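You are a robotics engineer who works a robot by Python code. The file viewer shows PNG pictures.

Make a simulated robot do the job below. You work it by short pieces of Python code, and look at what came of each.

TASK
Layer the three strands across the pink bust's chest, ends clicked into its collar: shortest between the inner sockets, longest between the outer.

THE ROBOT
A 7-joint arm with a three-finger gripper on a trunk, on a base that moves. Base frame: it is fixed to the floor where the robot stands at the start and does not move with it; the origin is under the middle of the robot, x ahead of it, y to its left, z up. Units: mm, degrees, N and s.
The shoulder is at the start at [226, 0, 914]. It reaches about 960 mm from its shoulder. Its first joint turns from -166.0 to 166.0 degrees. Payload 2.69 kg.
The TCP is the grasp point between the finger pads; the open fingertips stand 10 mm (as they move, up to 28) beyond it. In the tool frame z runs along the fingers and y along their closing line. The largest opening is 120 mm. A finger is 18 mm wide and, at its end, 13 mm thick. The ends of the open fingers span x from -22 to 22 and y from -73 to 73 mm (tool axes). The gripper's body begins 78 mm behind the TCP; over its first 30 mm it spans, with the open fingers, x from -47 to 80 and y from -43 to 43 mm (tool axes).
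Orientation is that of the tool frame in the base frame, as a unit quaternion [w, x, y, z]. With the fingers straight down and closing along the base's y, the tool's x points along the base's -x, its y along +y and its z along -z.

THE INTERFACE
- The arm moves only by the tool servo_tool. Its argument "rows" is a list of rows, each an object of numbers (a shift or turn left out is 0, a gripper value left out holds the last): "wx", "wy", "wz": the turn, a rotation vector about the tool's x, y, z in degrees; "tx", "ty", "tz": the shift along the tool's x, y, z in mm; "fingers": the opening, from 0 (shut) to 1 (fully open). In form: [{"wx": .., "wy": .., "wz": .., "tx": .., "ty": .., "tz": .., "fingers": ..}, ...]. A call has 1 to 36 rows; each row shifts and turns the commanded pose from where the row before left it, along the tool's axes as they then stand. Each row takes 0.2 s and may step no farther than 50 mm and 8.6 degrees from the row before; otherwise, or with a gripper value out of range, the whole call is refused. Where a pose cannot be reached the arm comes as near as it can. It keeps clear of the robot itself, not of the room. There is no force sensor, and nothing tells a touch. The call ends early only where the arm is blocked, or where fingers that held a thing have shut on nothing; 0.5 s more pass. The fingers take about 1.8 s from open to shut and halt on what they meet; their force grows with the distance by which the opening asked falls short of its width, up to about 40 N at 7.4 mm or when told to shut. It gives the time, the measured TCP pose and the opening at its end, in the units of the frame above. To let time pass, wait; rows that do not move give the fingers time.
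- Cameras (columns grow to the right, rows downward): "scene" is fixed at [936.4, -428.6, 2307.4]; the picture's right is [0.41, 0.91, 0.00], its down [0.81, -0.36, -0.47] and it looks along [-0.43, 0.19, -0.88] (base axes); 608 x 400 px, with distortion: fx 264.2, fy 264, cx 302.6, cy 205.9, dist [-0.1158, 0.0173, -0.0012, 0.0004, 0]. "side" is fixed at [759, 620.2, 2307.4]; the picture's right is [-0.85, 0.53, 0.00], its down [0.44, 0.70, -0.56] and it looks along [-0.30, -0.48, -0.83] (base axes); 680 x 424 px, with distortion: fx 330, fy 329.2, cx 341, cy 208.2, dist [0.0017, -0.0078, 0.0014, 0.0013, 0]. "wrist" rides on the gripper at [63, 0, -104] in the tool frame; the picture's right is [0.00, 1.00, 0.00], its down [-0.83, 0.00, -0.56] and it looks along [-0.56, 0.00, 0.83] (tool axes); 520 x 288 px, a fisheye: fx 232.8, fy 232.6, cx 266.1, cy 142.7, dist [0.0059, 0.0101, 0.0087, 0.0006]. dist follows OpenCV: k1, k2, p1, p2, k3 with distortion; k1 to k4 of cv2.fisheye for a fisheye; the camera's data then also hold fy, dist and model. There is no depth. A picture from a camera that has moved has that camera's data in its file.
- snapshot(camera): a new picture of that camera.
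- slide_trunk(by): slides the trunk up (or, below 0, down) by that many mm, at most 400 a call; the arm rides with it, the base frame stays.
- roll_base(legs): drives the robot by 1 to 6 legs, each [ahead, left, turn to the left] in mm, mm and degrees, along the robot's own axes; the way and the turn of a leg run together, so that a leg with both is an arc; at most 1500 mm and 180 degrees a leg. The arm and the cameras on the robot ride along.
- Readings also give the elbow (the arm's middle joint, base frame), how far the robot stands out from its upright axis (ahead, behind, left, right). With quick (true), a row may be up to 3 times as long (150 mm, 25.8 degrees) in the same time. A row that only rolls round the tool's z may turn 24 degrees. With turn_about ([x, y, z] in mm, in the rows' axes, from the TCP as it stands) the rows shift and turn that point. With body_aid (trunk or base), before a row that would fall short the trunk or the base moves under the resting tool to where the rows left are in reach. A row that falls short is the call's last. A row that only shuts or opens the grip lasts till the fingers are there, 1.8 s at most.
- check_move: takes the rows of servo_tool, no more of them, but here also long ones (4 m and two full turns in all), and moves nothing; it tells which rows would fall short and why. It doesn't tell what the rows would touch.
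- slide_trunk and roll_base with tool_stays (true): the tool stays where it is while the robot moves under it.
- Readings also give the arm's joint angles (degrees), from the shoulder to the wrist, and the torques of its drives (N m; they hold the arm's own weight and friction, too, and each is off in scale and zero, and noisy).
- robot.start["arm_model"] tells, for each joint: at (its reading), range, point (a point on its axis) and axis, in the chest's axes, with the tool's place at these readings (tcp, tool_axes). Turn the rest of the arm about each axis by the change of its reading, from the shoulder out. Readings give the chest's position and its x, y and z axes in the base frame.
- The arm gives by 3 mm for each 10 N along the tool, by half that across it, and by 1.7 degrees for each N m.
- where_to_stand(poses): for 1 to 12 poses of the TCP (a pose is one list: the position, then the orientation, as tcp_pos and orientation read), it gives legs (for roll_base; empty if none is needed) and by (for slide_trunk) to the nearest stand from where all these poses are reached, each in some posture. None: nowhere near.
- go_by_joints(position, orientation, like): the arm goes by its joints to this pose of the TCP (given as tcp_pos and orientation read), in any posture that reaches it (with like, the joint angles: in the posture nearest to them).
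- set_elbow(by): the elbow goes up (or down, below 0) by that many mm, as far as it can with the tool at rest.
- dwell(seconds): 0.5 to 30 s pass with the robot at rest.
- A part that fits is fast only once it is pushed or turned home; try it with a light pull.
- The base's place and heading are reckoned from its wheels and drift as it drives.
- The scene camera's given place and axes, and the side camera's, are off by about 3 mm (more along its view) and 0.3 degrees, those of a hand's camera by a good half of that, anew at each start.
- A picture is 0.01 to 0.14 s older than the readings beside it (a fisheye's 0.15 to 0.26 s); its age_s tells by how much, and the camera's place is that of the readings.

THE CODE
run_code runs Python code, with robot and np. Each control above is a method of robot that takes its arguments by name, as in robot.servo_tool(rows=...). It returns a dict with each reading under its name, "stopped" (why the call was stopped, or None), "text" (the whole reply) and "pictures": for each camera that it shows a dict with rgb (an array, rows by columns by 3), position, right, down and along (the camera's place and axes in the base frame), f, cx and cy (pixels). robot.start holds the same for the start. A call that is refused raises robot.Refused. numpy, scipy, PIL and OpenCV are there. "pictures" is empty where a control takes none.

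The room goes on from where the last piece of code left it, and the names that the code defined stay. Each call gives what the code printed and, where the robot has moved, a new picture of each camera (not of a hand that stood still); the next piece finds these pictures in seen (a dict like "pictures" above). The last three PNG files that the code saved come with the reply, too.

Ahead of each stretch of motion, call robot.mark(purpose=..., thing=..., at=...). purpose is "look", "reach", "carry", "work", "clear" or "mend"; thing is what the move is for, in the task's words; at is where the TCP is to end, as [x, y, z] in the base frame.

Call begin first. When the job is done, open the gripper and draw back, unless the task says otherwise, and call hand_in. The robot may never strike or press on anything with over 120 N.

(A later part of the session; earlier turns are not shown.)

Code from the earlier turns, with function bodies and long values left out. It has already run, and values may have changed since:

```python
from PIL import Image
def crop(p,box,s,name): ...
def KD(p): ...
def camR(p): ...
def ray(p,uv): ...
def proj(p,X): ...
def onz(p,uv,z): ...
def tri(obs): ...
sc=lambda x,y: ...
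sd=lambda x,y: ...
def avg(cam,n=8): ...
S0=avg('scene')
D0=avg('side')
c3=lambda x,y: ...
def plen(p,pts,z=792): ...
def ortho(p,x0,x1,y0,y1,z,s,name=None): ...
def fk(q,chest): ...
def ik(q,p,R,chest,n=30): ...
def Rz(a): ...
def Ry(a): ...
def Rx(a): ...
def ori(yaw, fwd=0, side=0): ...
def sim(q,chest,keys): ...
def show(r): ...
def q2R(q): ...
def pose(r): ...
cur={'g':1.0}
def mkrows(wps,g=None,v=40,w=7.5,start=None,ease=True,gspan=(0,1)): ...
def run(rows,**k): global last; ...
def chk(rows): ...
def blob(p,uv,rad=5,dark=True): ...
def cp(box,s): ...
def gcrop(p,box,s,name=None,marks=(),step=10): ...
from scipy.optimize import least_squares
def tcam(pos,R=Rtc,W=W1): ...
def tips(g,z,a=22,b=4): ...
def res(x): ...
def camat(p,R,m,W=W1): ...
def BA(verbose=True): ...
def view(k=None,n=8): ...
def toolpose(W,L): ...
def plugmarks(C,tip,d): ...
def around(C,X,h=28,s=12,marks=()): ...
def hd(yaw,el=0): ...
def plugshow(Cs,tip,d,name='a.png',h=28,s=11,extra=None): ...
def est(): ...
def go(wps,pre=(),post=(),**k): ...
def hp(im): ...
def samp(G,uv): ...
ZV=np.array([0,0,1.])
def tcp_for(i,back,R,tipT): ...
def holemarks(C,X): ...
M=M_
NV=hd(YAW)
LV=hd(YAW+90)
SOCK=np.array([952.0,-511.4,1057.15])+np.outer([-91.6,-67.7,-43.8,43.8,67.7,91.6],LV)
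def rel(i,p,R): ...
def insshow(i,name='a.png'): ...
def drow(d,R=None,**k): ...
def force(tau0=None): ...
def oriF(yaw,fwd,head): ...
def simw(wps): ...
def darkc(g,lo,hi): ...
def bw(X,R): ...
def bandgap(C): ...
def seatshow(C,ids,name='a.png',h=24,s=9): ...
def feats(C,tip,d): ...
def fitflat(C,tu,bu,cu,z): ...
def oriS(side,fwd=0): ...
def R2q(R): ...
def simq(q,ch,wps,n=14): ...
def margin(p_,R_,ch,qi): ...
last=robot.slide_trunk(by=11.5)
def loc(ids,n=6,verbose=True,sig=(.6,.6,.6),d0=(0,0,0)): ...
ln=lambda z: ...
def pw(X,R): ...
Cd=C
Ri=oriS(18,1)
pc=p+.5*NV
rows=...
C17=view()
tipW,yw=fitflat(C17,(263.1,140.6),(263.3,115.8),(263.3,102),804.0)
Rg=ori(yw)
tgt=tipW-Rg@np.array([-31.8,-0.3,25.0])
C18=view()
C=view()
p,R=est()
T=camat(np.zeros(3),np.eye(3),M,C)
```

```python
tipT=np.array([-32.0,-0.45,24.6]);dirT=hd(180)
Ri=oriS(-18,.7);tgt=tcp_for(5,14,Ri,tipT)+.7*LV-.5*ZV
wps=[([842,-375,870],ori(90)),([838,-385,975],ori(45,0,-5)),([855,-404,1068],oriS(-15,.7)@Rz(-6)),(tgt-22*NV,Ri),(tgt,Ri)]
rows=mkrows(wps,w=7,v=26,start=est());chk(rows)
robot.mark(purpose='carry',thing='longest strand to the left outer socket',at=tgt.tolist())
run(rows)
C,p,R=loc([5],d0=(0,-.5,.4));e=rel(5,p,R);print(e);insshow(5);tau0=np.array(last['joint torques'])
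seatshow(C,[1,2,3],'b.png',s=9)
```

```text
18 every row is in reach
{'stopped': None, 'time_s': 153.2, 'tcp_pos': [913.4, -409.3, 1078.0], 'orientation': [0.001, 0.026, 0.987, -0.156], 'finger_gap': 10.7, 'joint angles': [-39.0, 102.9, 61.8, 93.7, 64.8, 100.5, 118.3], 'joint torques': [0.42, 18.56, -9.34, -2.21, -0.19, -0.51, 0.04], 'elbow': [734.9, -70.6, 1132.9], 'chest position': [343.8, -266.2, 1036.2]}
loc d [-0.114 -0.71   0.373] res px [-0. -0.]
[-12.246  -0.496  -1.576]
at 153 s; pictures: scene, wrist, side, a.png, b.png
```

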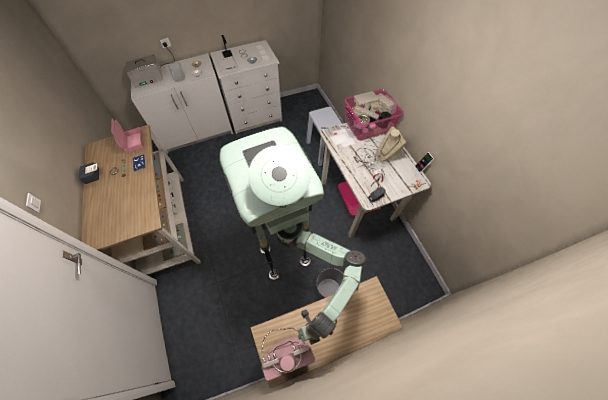

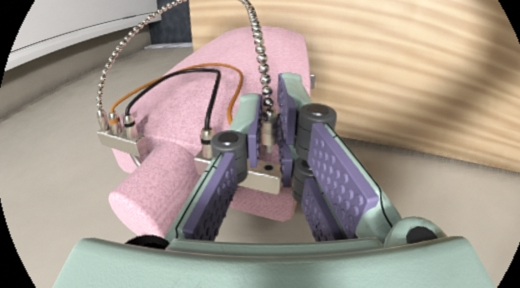

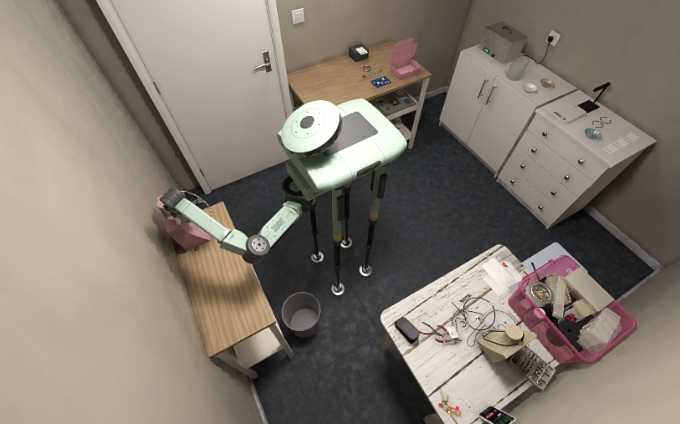

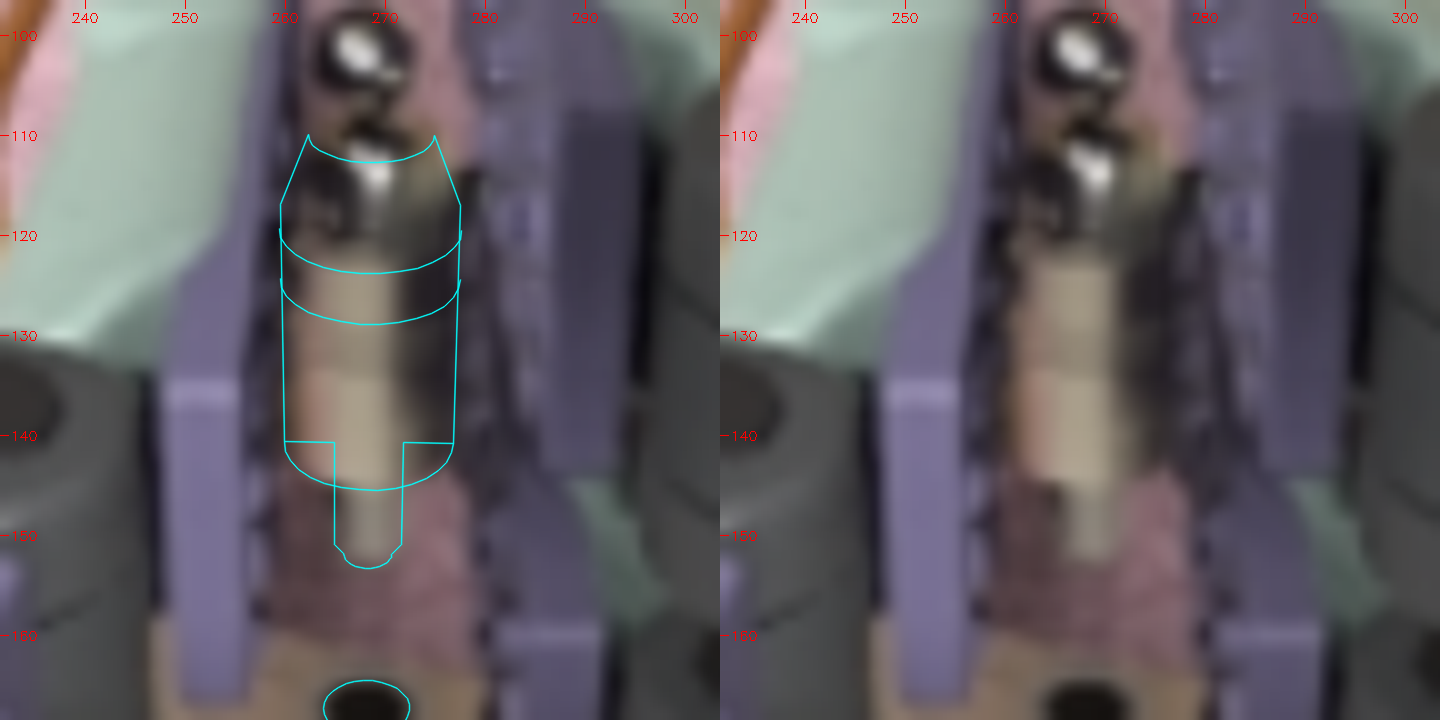

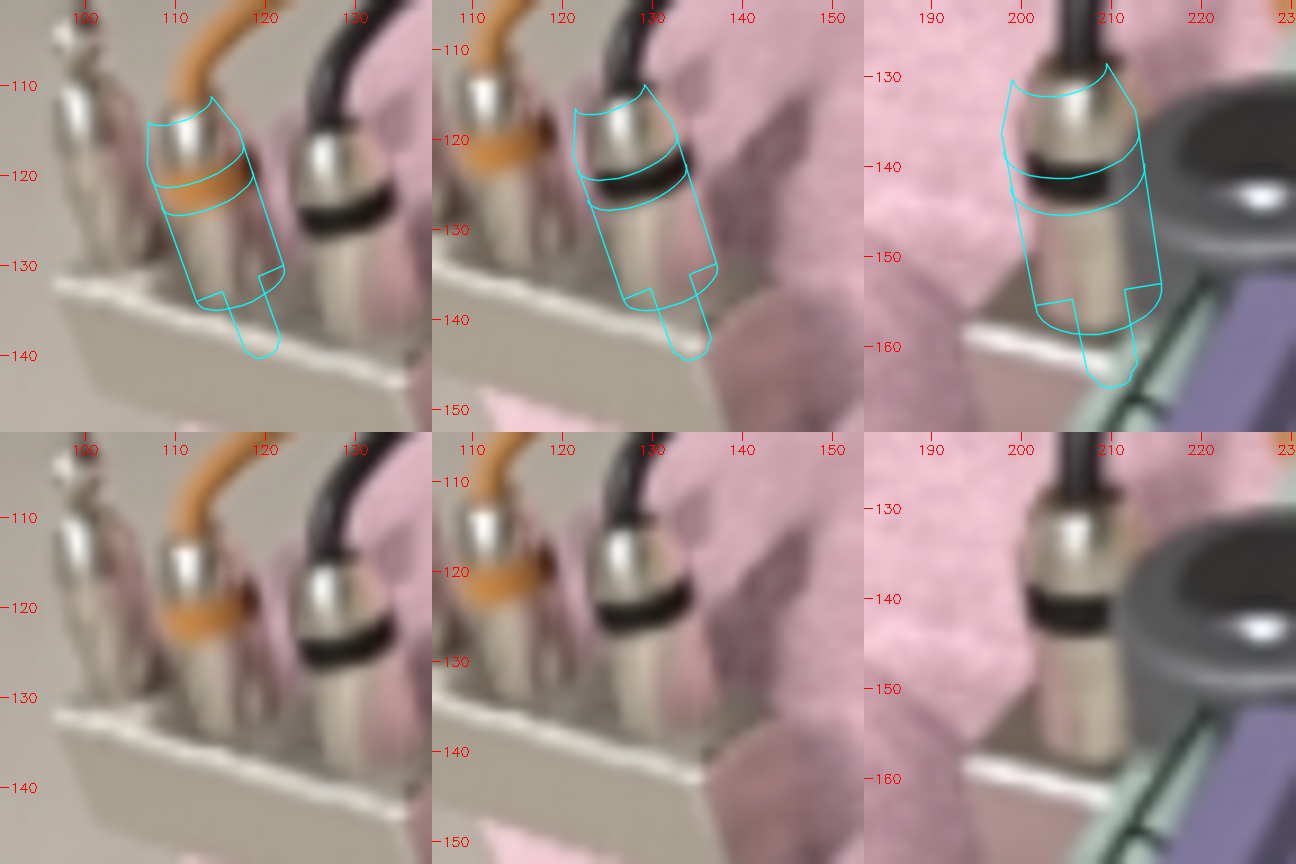

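```python
Cd2=dict(Cd);Cd2['position']=Cd['position']+.6*NV-.4*LV-.6*ZV
B2=SOCK[2]-14*NV+3.5*ZV+2.8*LV
u=blob(Cd2,proj(Cd2,B2),rad=7);d_=ray(Cd2,u);B2=Cd2['position']+d_*((B2-Cd2['position'])@d_);print(B2)
def loc2(hole=True):
    C=view(n=6);p,R=est();p=p+np.array([0,-.5,.4]);C=camat(p,R,M,C)
    ob=[(B2,blob(C,proj(C,B2),rad=7))]+([(SOCK[5],blob(C,proj(C,SOCK[5]),rad=5.4))] if hole else [])
    s=least_squares(lambda d:np.r_[np.concatenate([(proj(camat(p+d,R,M,C),X)-u)/.25 for X,u in ob]),d/.8],np.zeros(3));print(s.x,(s.fun[:-3]*.25).round(1))
    return camat(p+s.x,R,M,C),p+s.x,R
C,p,R=loc2();e=rel(5,p,R);print(e)
run([drow([3.2,-e[1]*.7,-e[2]*.7]),drow([3.3,0,0]),drow([-e[0]-10.5,0,0])])
C,p,R=loc2();e=rel(5,p,R);print(e,force());insshow(5)
```

```text
[ 935.924 -550.431 1059.184]
[-0.069 -0.206  0.204] [-0.1  0.3  0.1 -0.2]
[-12.202  -0.49   -1.345]
{'stopped': None, 'time_s': 154.1, 'tcp_pos': [918.0, -408.2, 1080.4], 'orientation': [0.001, 0.026, 0.987, -0.156], 'finger_gap': 10.7, 'joint angles': [-38.4, 103.1, 62.0, 92.1, 65.0, 100.9, 119.2], 'joint torques': [-0.26, 18.28, -9.68, -1.71, -0.18, -0.58, 0.0], 'elbow': [737.7, -73.2, 1134.8], 'chest position': [343.9, -266.2, 1036.2]}
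[ 1.149 -0.244  0.408] [-0.   0.4  0.  -0.2]
[-5.507  1.045  1.22 ] [-0.  -0.1  0.2]
at 154 s; pictures: scene, wrist, side, a.png
```

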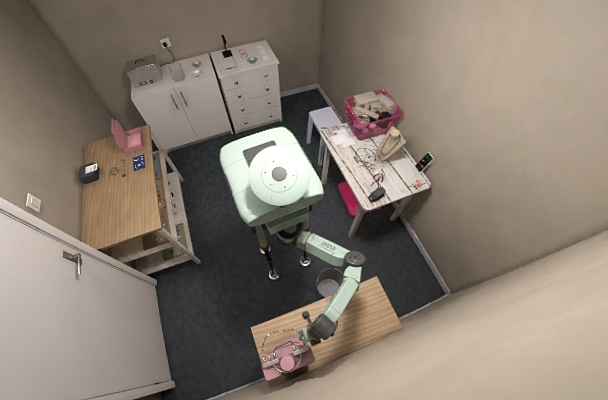

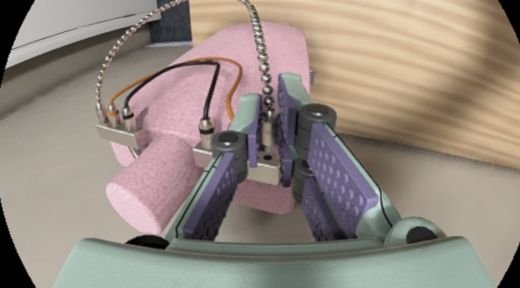

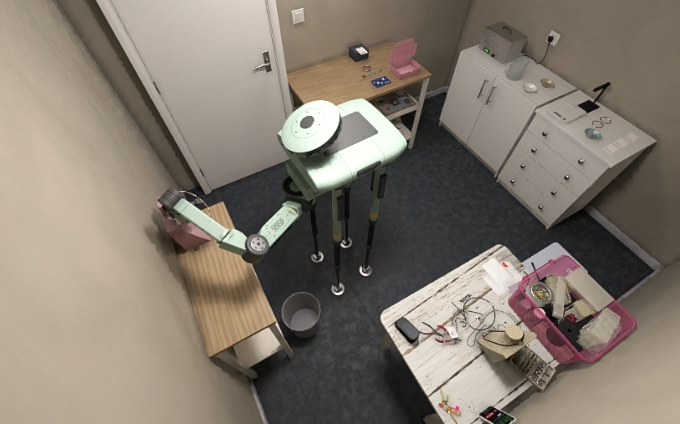

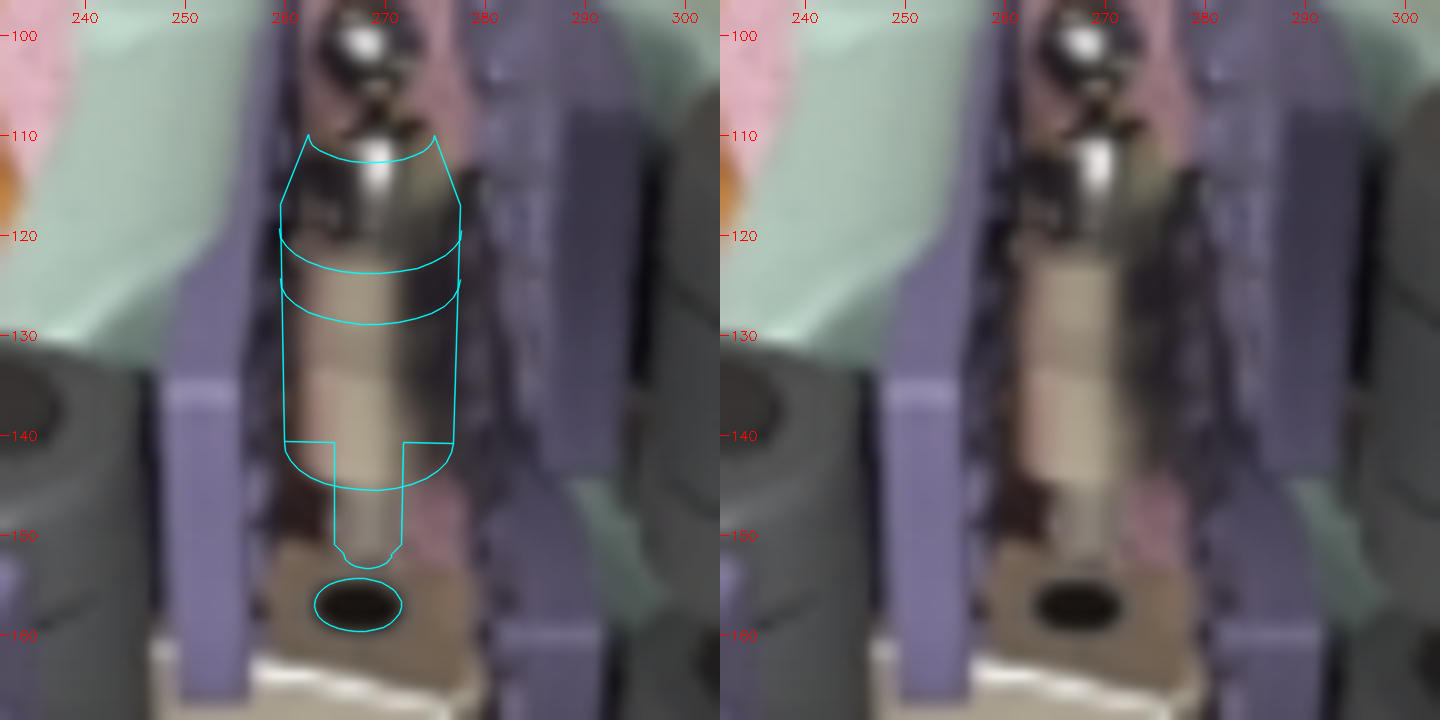

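```python
tau0=(tau0+np.array(last['joint torques']))/2
robot.mark(purpose='work',thing='longest strand into the left outer socket',at=tcp_for(5,-9,Ri,tipT).tolist())
run([drow([2,-.6,-.6]),drow([2,0,0])])
C,p,R=loc2(False);e=rel(5,p,R);print(e,force());insshow(5)
```

```text
{'stopped': None, 'time_s': 154.8, 'tcp_pos': [923.2, -409.9, 1079.4], 'orientation': [0.001, 0.026, 0.987, -0.156], 'finger_gap': 10.7, 'joint angles': [-38.0, 103.1, 62.3, 91.3, 65.4, 100.9, 119.7], 'joint torques': [0.14, 19.05, -9.55, -1.96, -0.19, -0.59, -0.01], 'elbow': [737.3, -79.0, 1135.3], 'chest position': [343.9, -266.2, 1036.2]}
[0.633 0.121 0.208] [0.  0.1]
[-1.012  0.126 -0.16 ] [ 0.  -0.1  0.3]
at 155 s; pictures: scene, wrist, side, a.png
```

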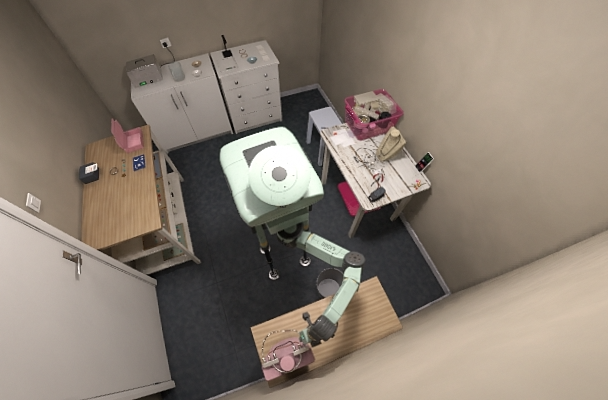

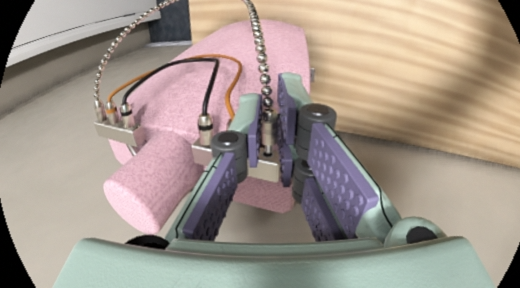

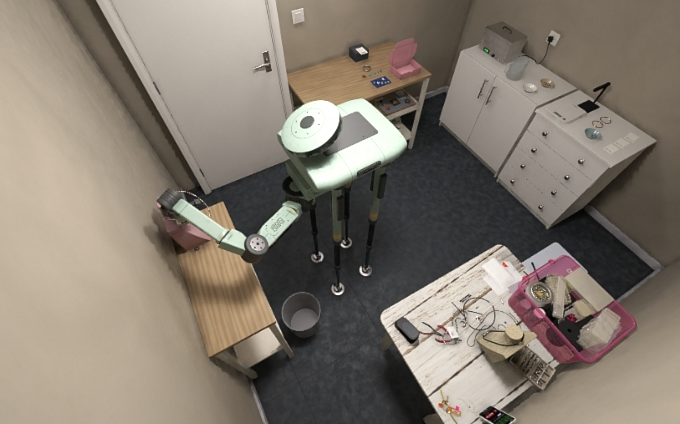

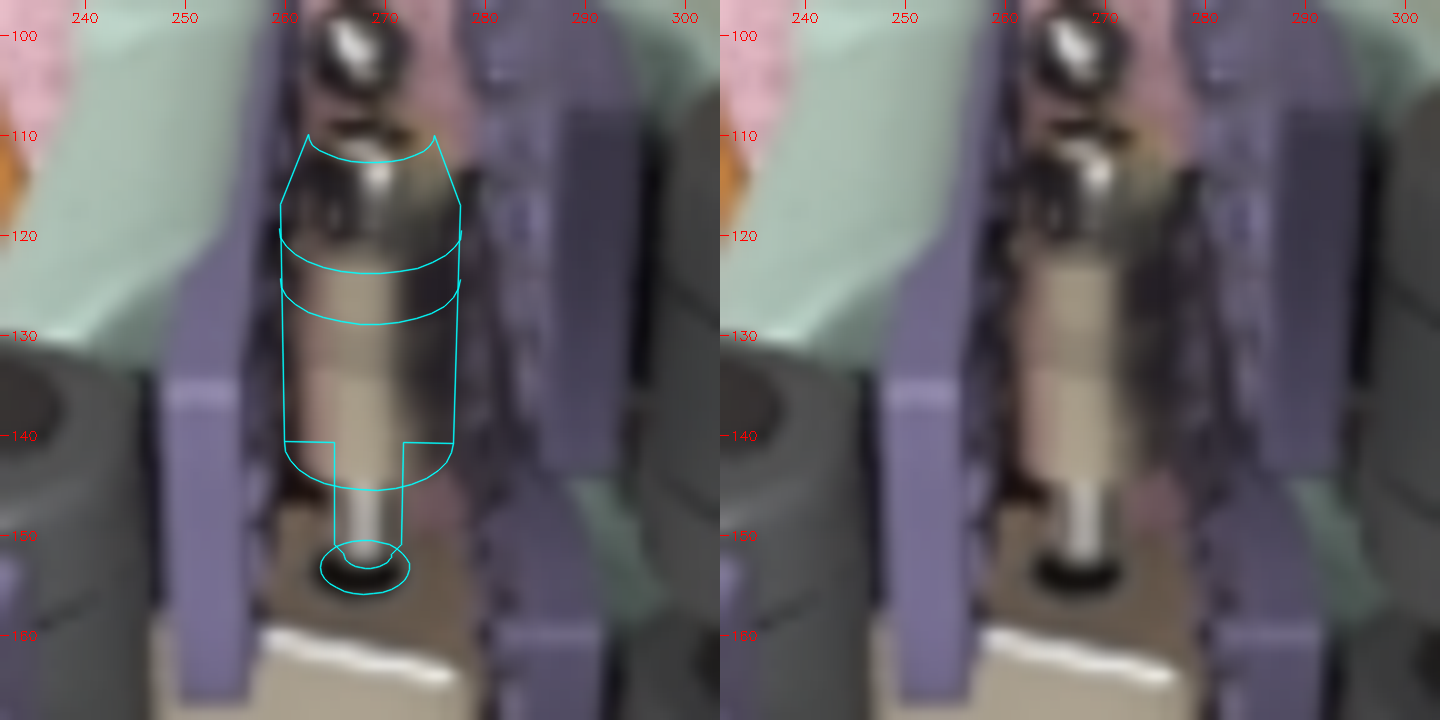

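```python
run([drow([1.5,-.3,.1]),drow([2,0,0]),drow([2,0,0]),drow([1,0,0])])
C,p,R=loc2(False);e=rel(5,p,R);F=force();print(e,F);insshow(5)
if e[0]>2.5 and F[0]<10:
    run([drow([2.5,.1,0]),drow([2.5,.1,0]),drow([2,0,0]),drow([2,0,0]),drow([1.8,0,0])])
    C,p,R=loc2(False);e=rel(5,p,R);F=force();print(e,F);insshow(5,'b.png')
```

```text
{'stopped': None, 'time_s': 155.9, 'tcp_pos': [928.9, -410.0, 1079.4], 'orientation': [-0.003, 0.028, 0.987, -0.156], 'finger_gap': 10.7, 'joint angles': [-37.1, 103.2, 62.8, 89.4, 65.6, 101.4, 120.8], 'joint torques': [-0.5, 19.46, -9.32, -3.55, 1.07, -1.5, 0.01], 'elbow': [741.6, -82.2, 1133.0], 'chest position': [343.4, -266.1, 1036.2]}
[ 0.162 -0.519  0.846] [-0.1  0. ]
[ 4.774 -0.093  0.085] [ 6.1 -0.4  0.5]
{'stopped': None, 'time_s': 157.1, 'tcp_pos': [933.9, -410.1, 1079.8], 'orientation': [-0.009, 0.027, 0.988, -0.155], 'finger_gap': 10.7, 'joint angles': [-36.1, 103.3, 63.3, 87.3, 65.5, 102.1, 121.9], 'joint torques': [-1.25, 20.42, -9.94, -7.68, 4.31, -4.23, 0.14], 'elbow': [743.7, -87.3, 1133.5], 'chest position': [343.2, -266.8, 1035.8]}
[ 0.818 -0.16   0.63 ] [-0.   0.1]
[ 9.944 -0.189 -0.028] [22.3 -2.   3. ]
at 157 s; pictures: scene, wrist, side, a.png, b.png
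```

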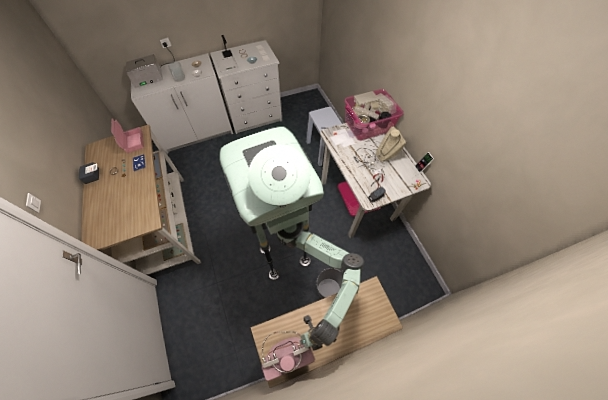

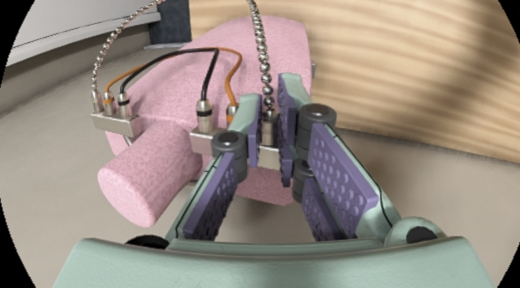

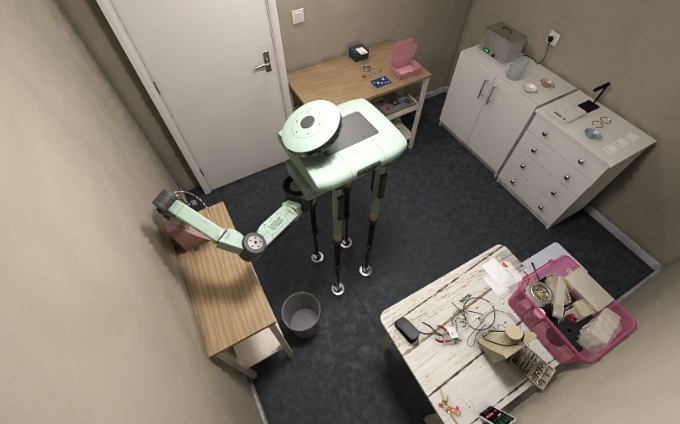

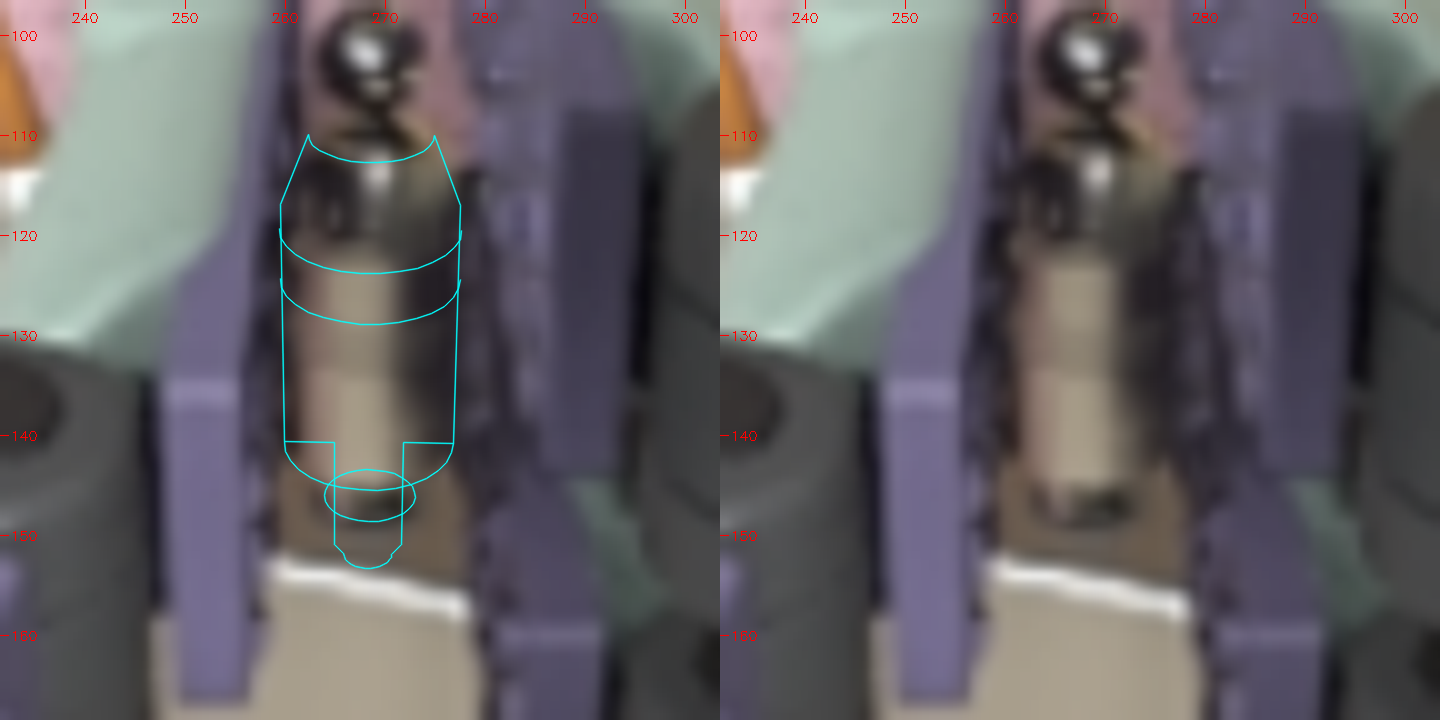

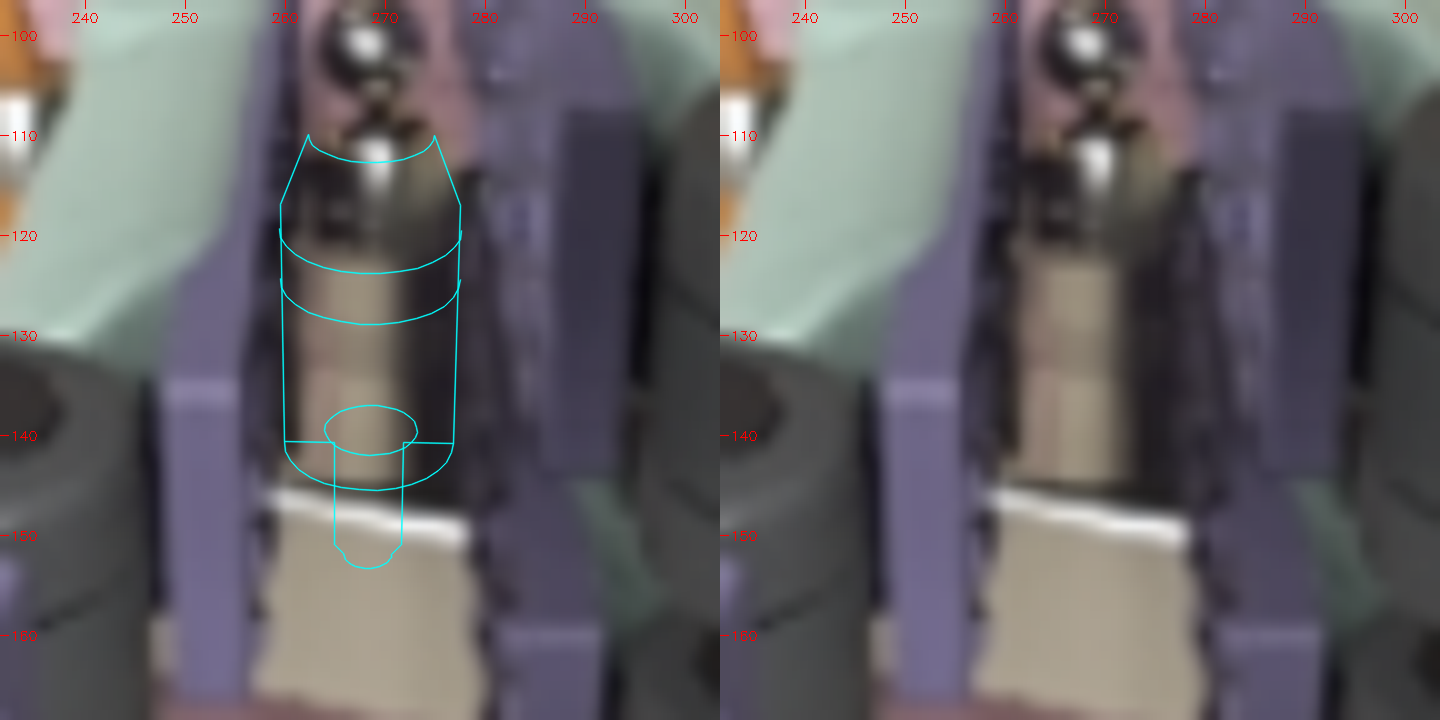

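```python
robot.mark(purpose='work',thing='longest strand, light pull on second end',at=(p-2*NV).tolist())
run([drow([-(F[0]*.385+2.6)*k,0,0]) for k in(.35,.35,.18,.12)])
C,p,R=loc2(False);e=rel(5,p,R);F=force();print(e,F);insshow(5)
```

```text
{'stopped': None, 'time_s': 158.0, 'tcp_pos': [933.2, -410.2, 1080.2], 'orientation': [0.003, 0.024, 0.987, -0.156], 'finger_gap': 10.7, 'joint angles': [-37.1, 103.2, 62.7, 89.3, 66.2, 100.9, 120.9], 'joint torques': [0.1, 18.62, -9.81, -0.11, -1.4, 0.61, -0.06], 'elbow': [741.1, -81.8, 1133.3], 'chest position': [344.3, -267.5, 1035.8]}
[0.674 0.179 0.092] [0.  0.1]
[ 9.651 -0.098  0.439] [-6.6  1.3 -0.1]
at 158 s; pictures: scene, wrist, side, a.png
```

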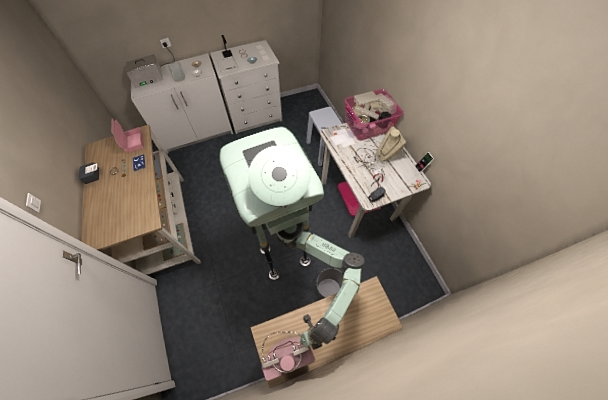

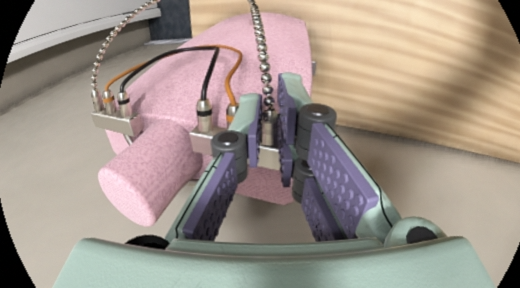

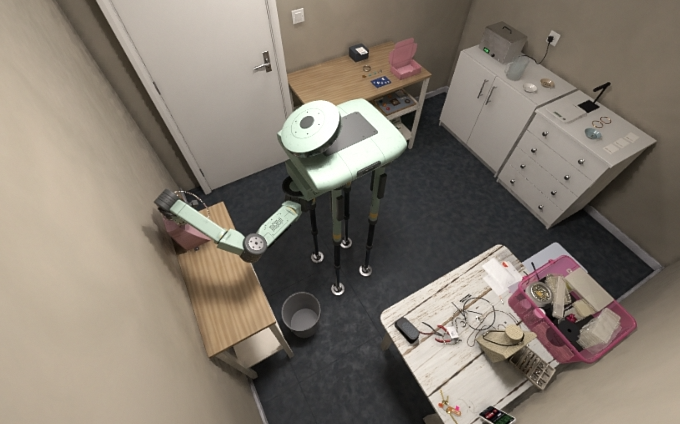

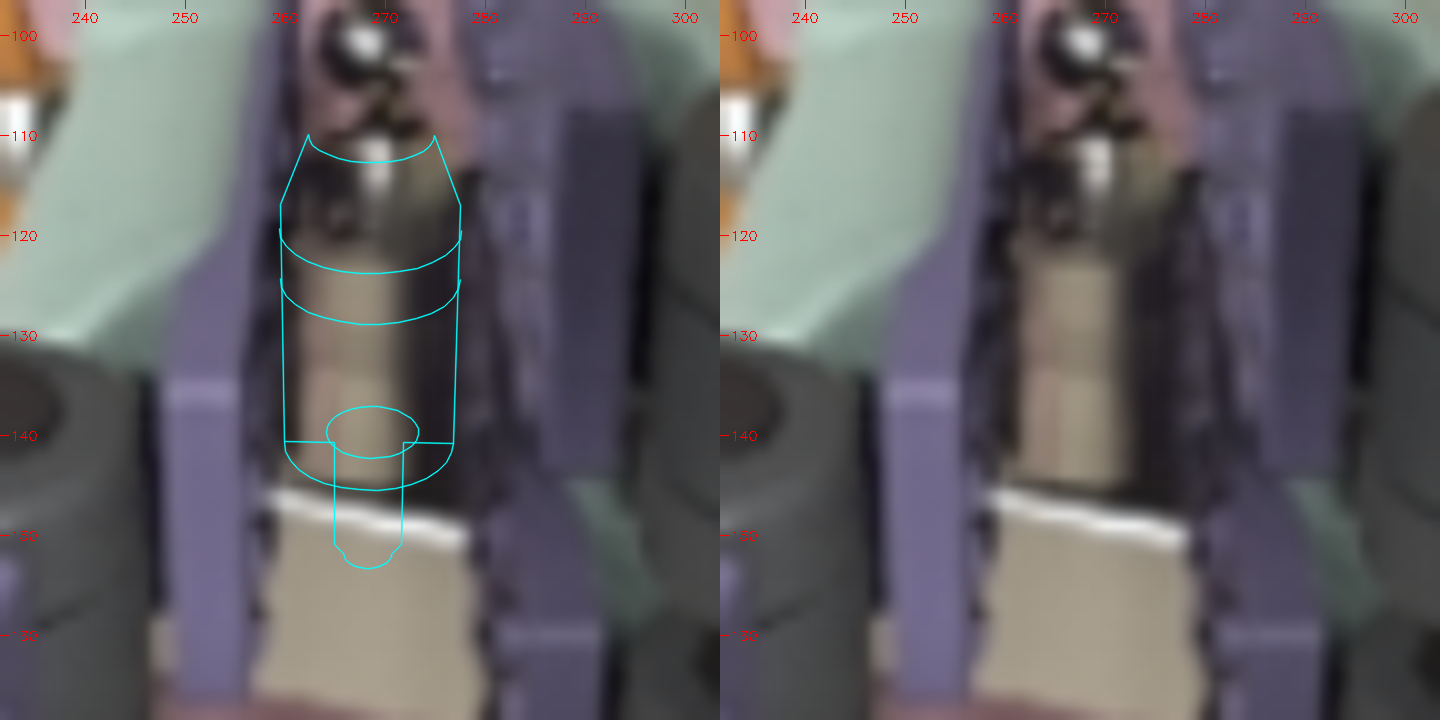

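```python
robot.mark(purpose='clear',thing='pink bust',at=[745,-500,1075])
pc=p+.5*NV;p1=pc-18*Ri[:,2]+6*Ri[:,0];cur['g']=15/120
rows=[drow([2.3,0,0]),{'fingers':15/120},{'tz':-6,'tx':1},{'tz':-12,'tx':5}]+mkrows([([895,-405,1120],oriS(-12,6)),([810,-450,1115],oriS(-4,22)),([745,-500,1075],oriS(0,38))],start=(p1,Ri),g=1.0,gspan=(.15,1),v=26,w=6);chk(rows)
run(rows)
C=view();Cf=C;D1=avg('side',4);S1=avg('scene',4)
Image.fromarray(C['rgb']).crop((150,0,380,240)).rotate(180).resize((1150,1200),Image.BICUBIC).save('a.png')
Image.fromarray(np.hstack([gcrop(S1,(250,315,325,390),9),gcrop(D1,(150,180,225,255),9)])).save('b.png')
```

```text
14 every row is in reach
{'stopped': None, 'time_s': 161.6, 'tcp_pos': [741.5, -494.7, 1072.6], 'orientation': [0.323, 0.026, 0.946, -0.011], 'finger_gap': 119.9, 'joint angles': [-29.4, 120.9, 56.0, 133.7, 81.5, 101.9, 73.1], 'joint torques': [1.08, 11.6, -6.65, -6.54, 0.98, 0.33, 0.02], 'elbow': [717.2, -147.8, 1237.9], 'chest position': [343.6, -268.1, 1034.9]}
at 162 s; pictures: scene, wrist, side, a.png, b.png
```

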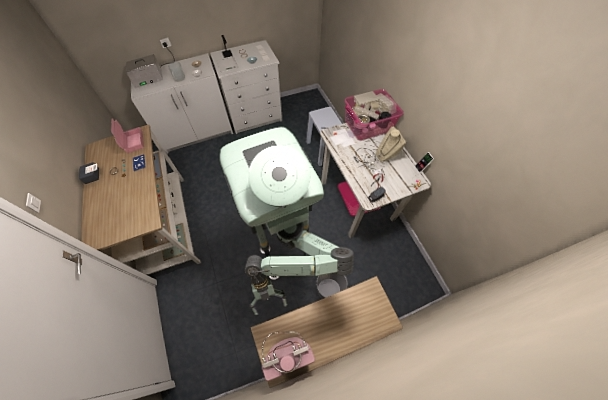

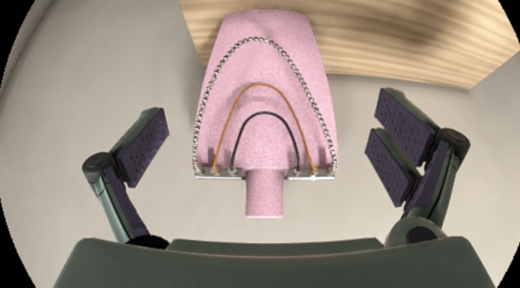

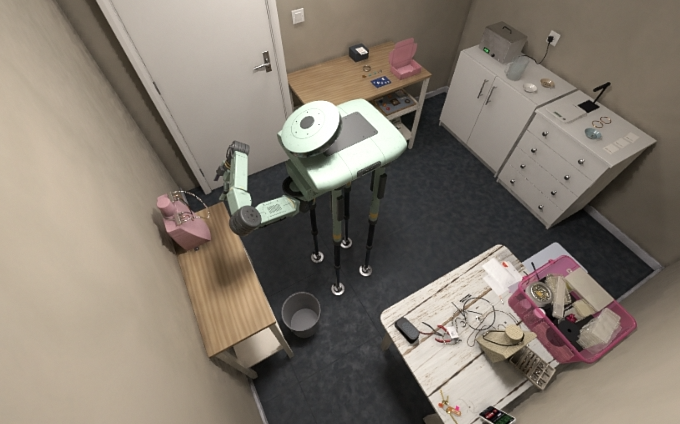

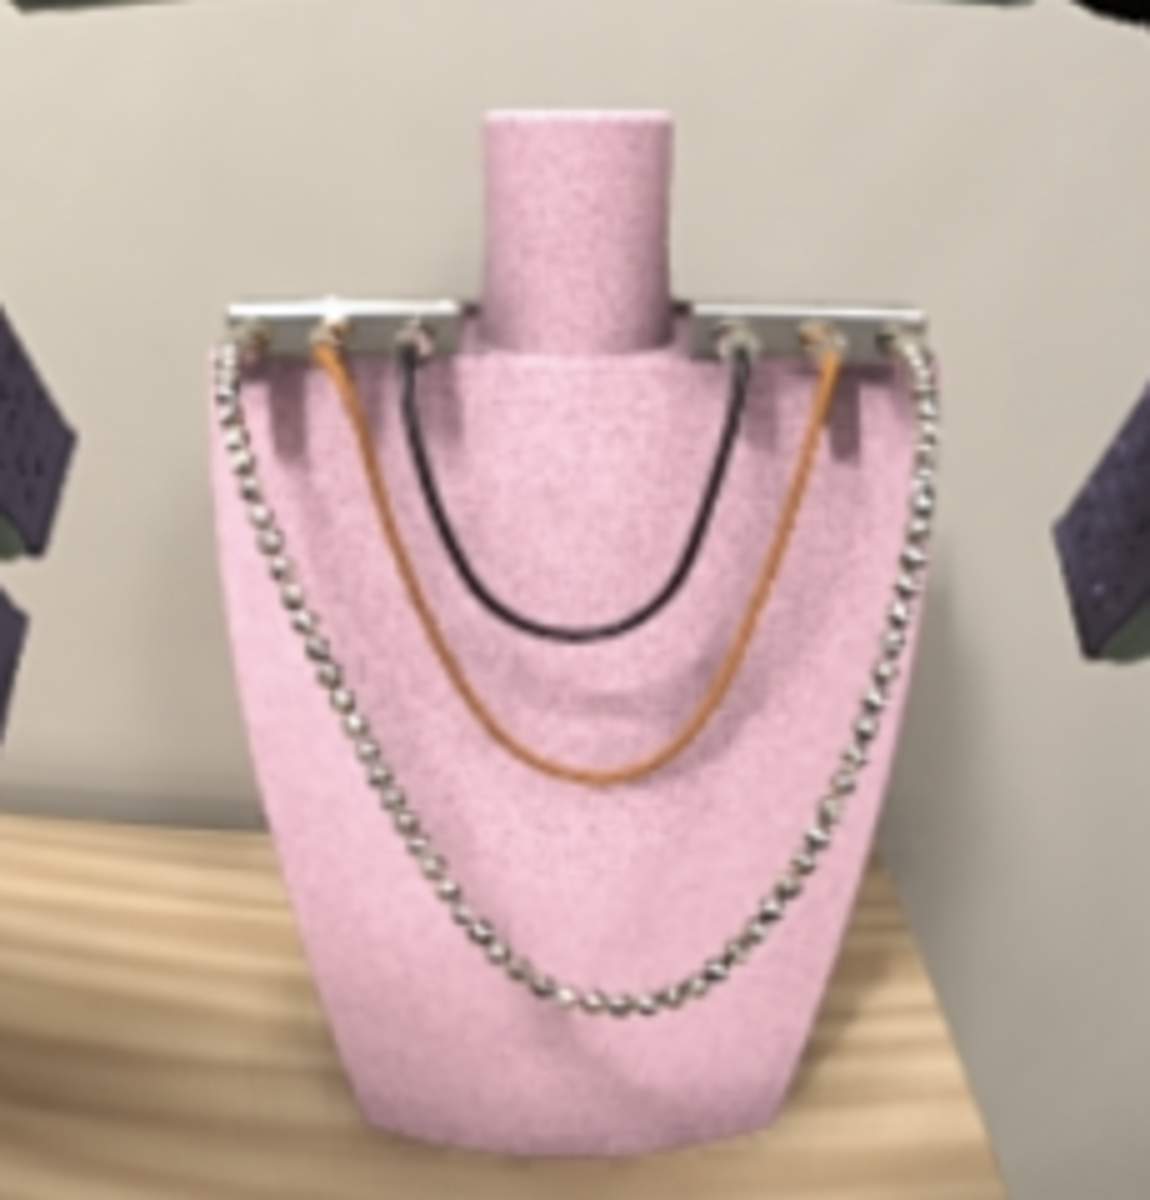

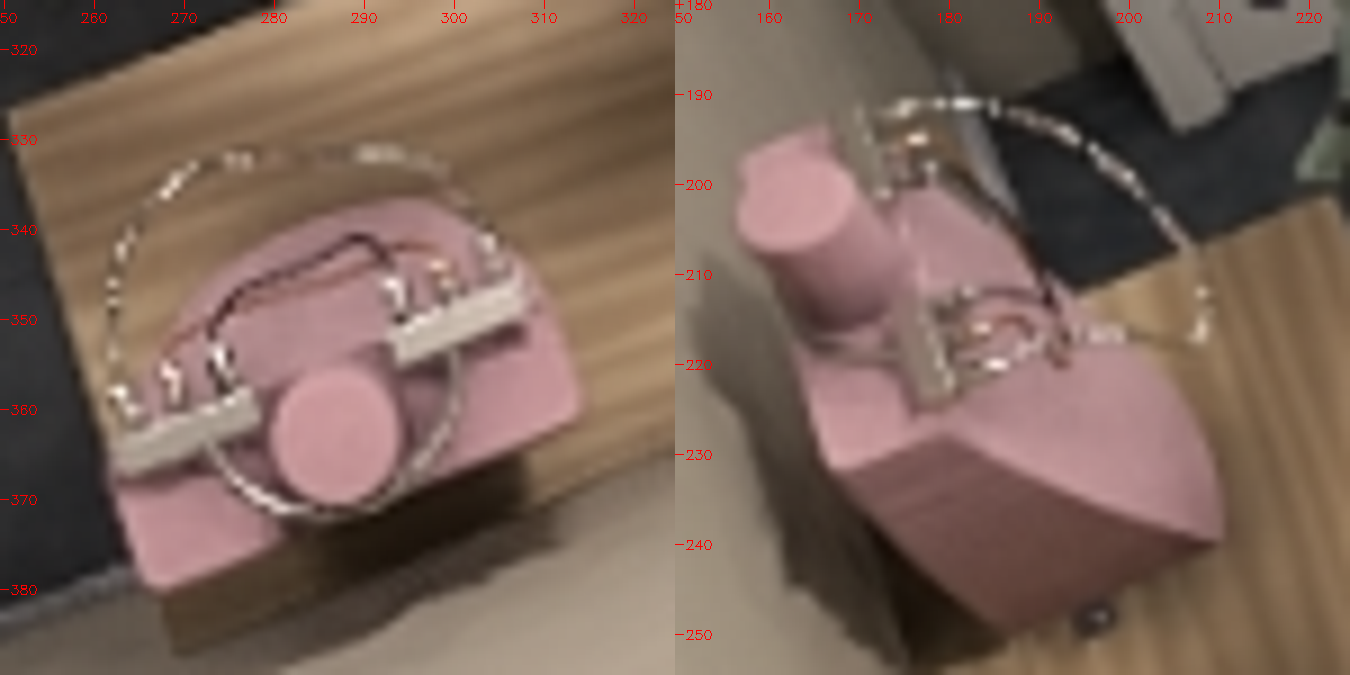

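```python
C=view();print('change',np.abs(C['rgb'].astype(float)-Cf['rgb']).mean())
D1=avg('side',6);S1=avg('scene',6)
df=lambda A,B:np.clip(np.abs(A['rgb'].astype(float)-B['rgb'])*3,0,255).astype(np.uint8)
Image.fromarray(np.hstack([df(S0,S1),df(D0,D1)[:400]])).save('a.png')
gcrop(C,(185,140,345,200),9,'b.png');
```

```text
change 5.1919649216524215
at 162 s; pictures: a.png, b.png
```

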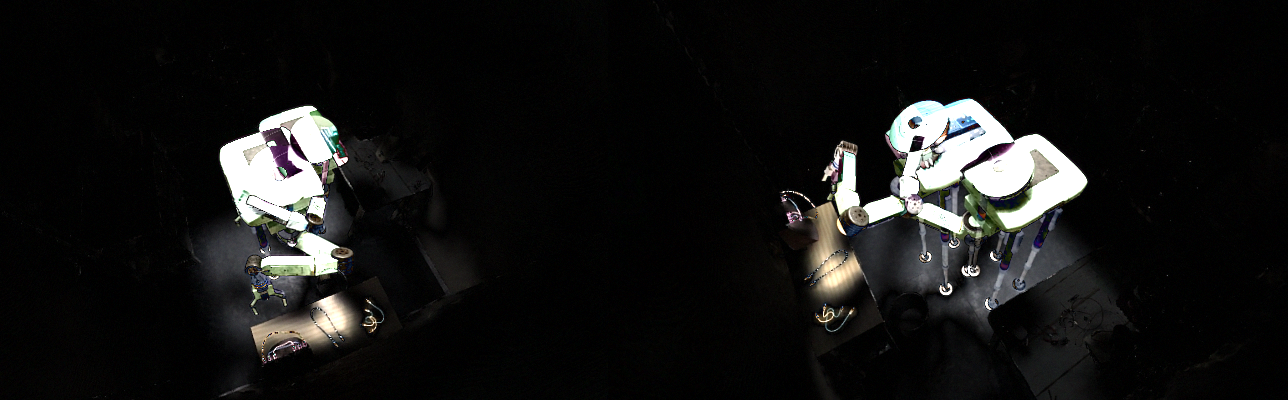

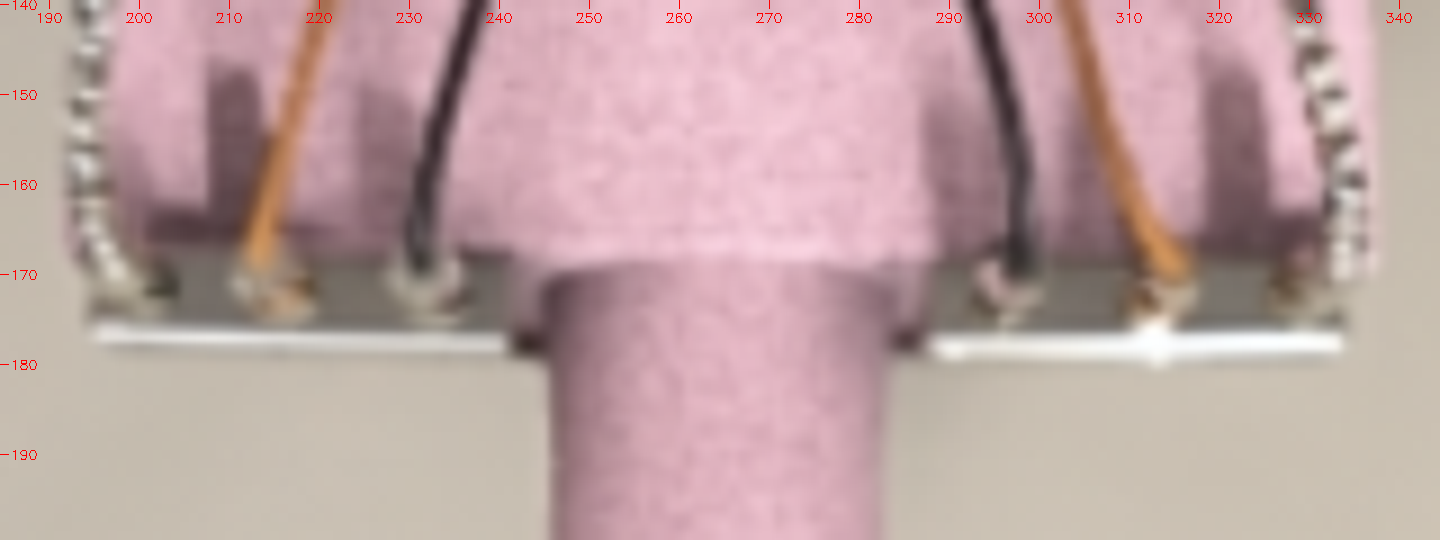

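Request:
hand_in()

```text
Handed in.
```

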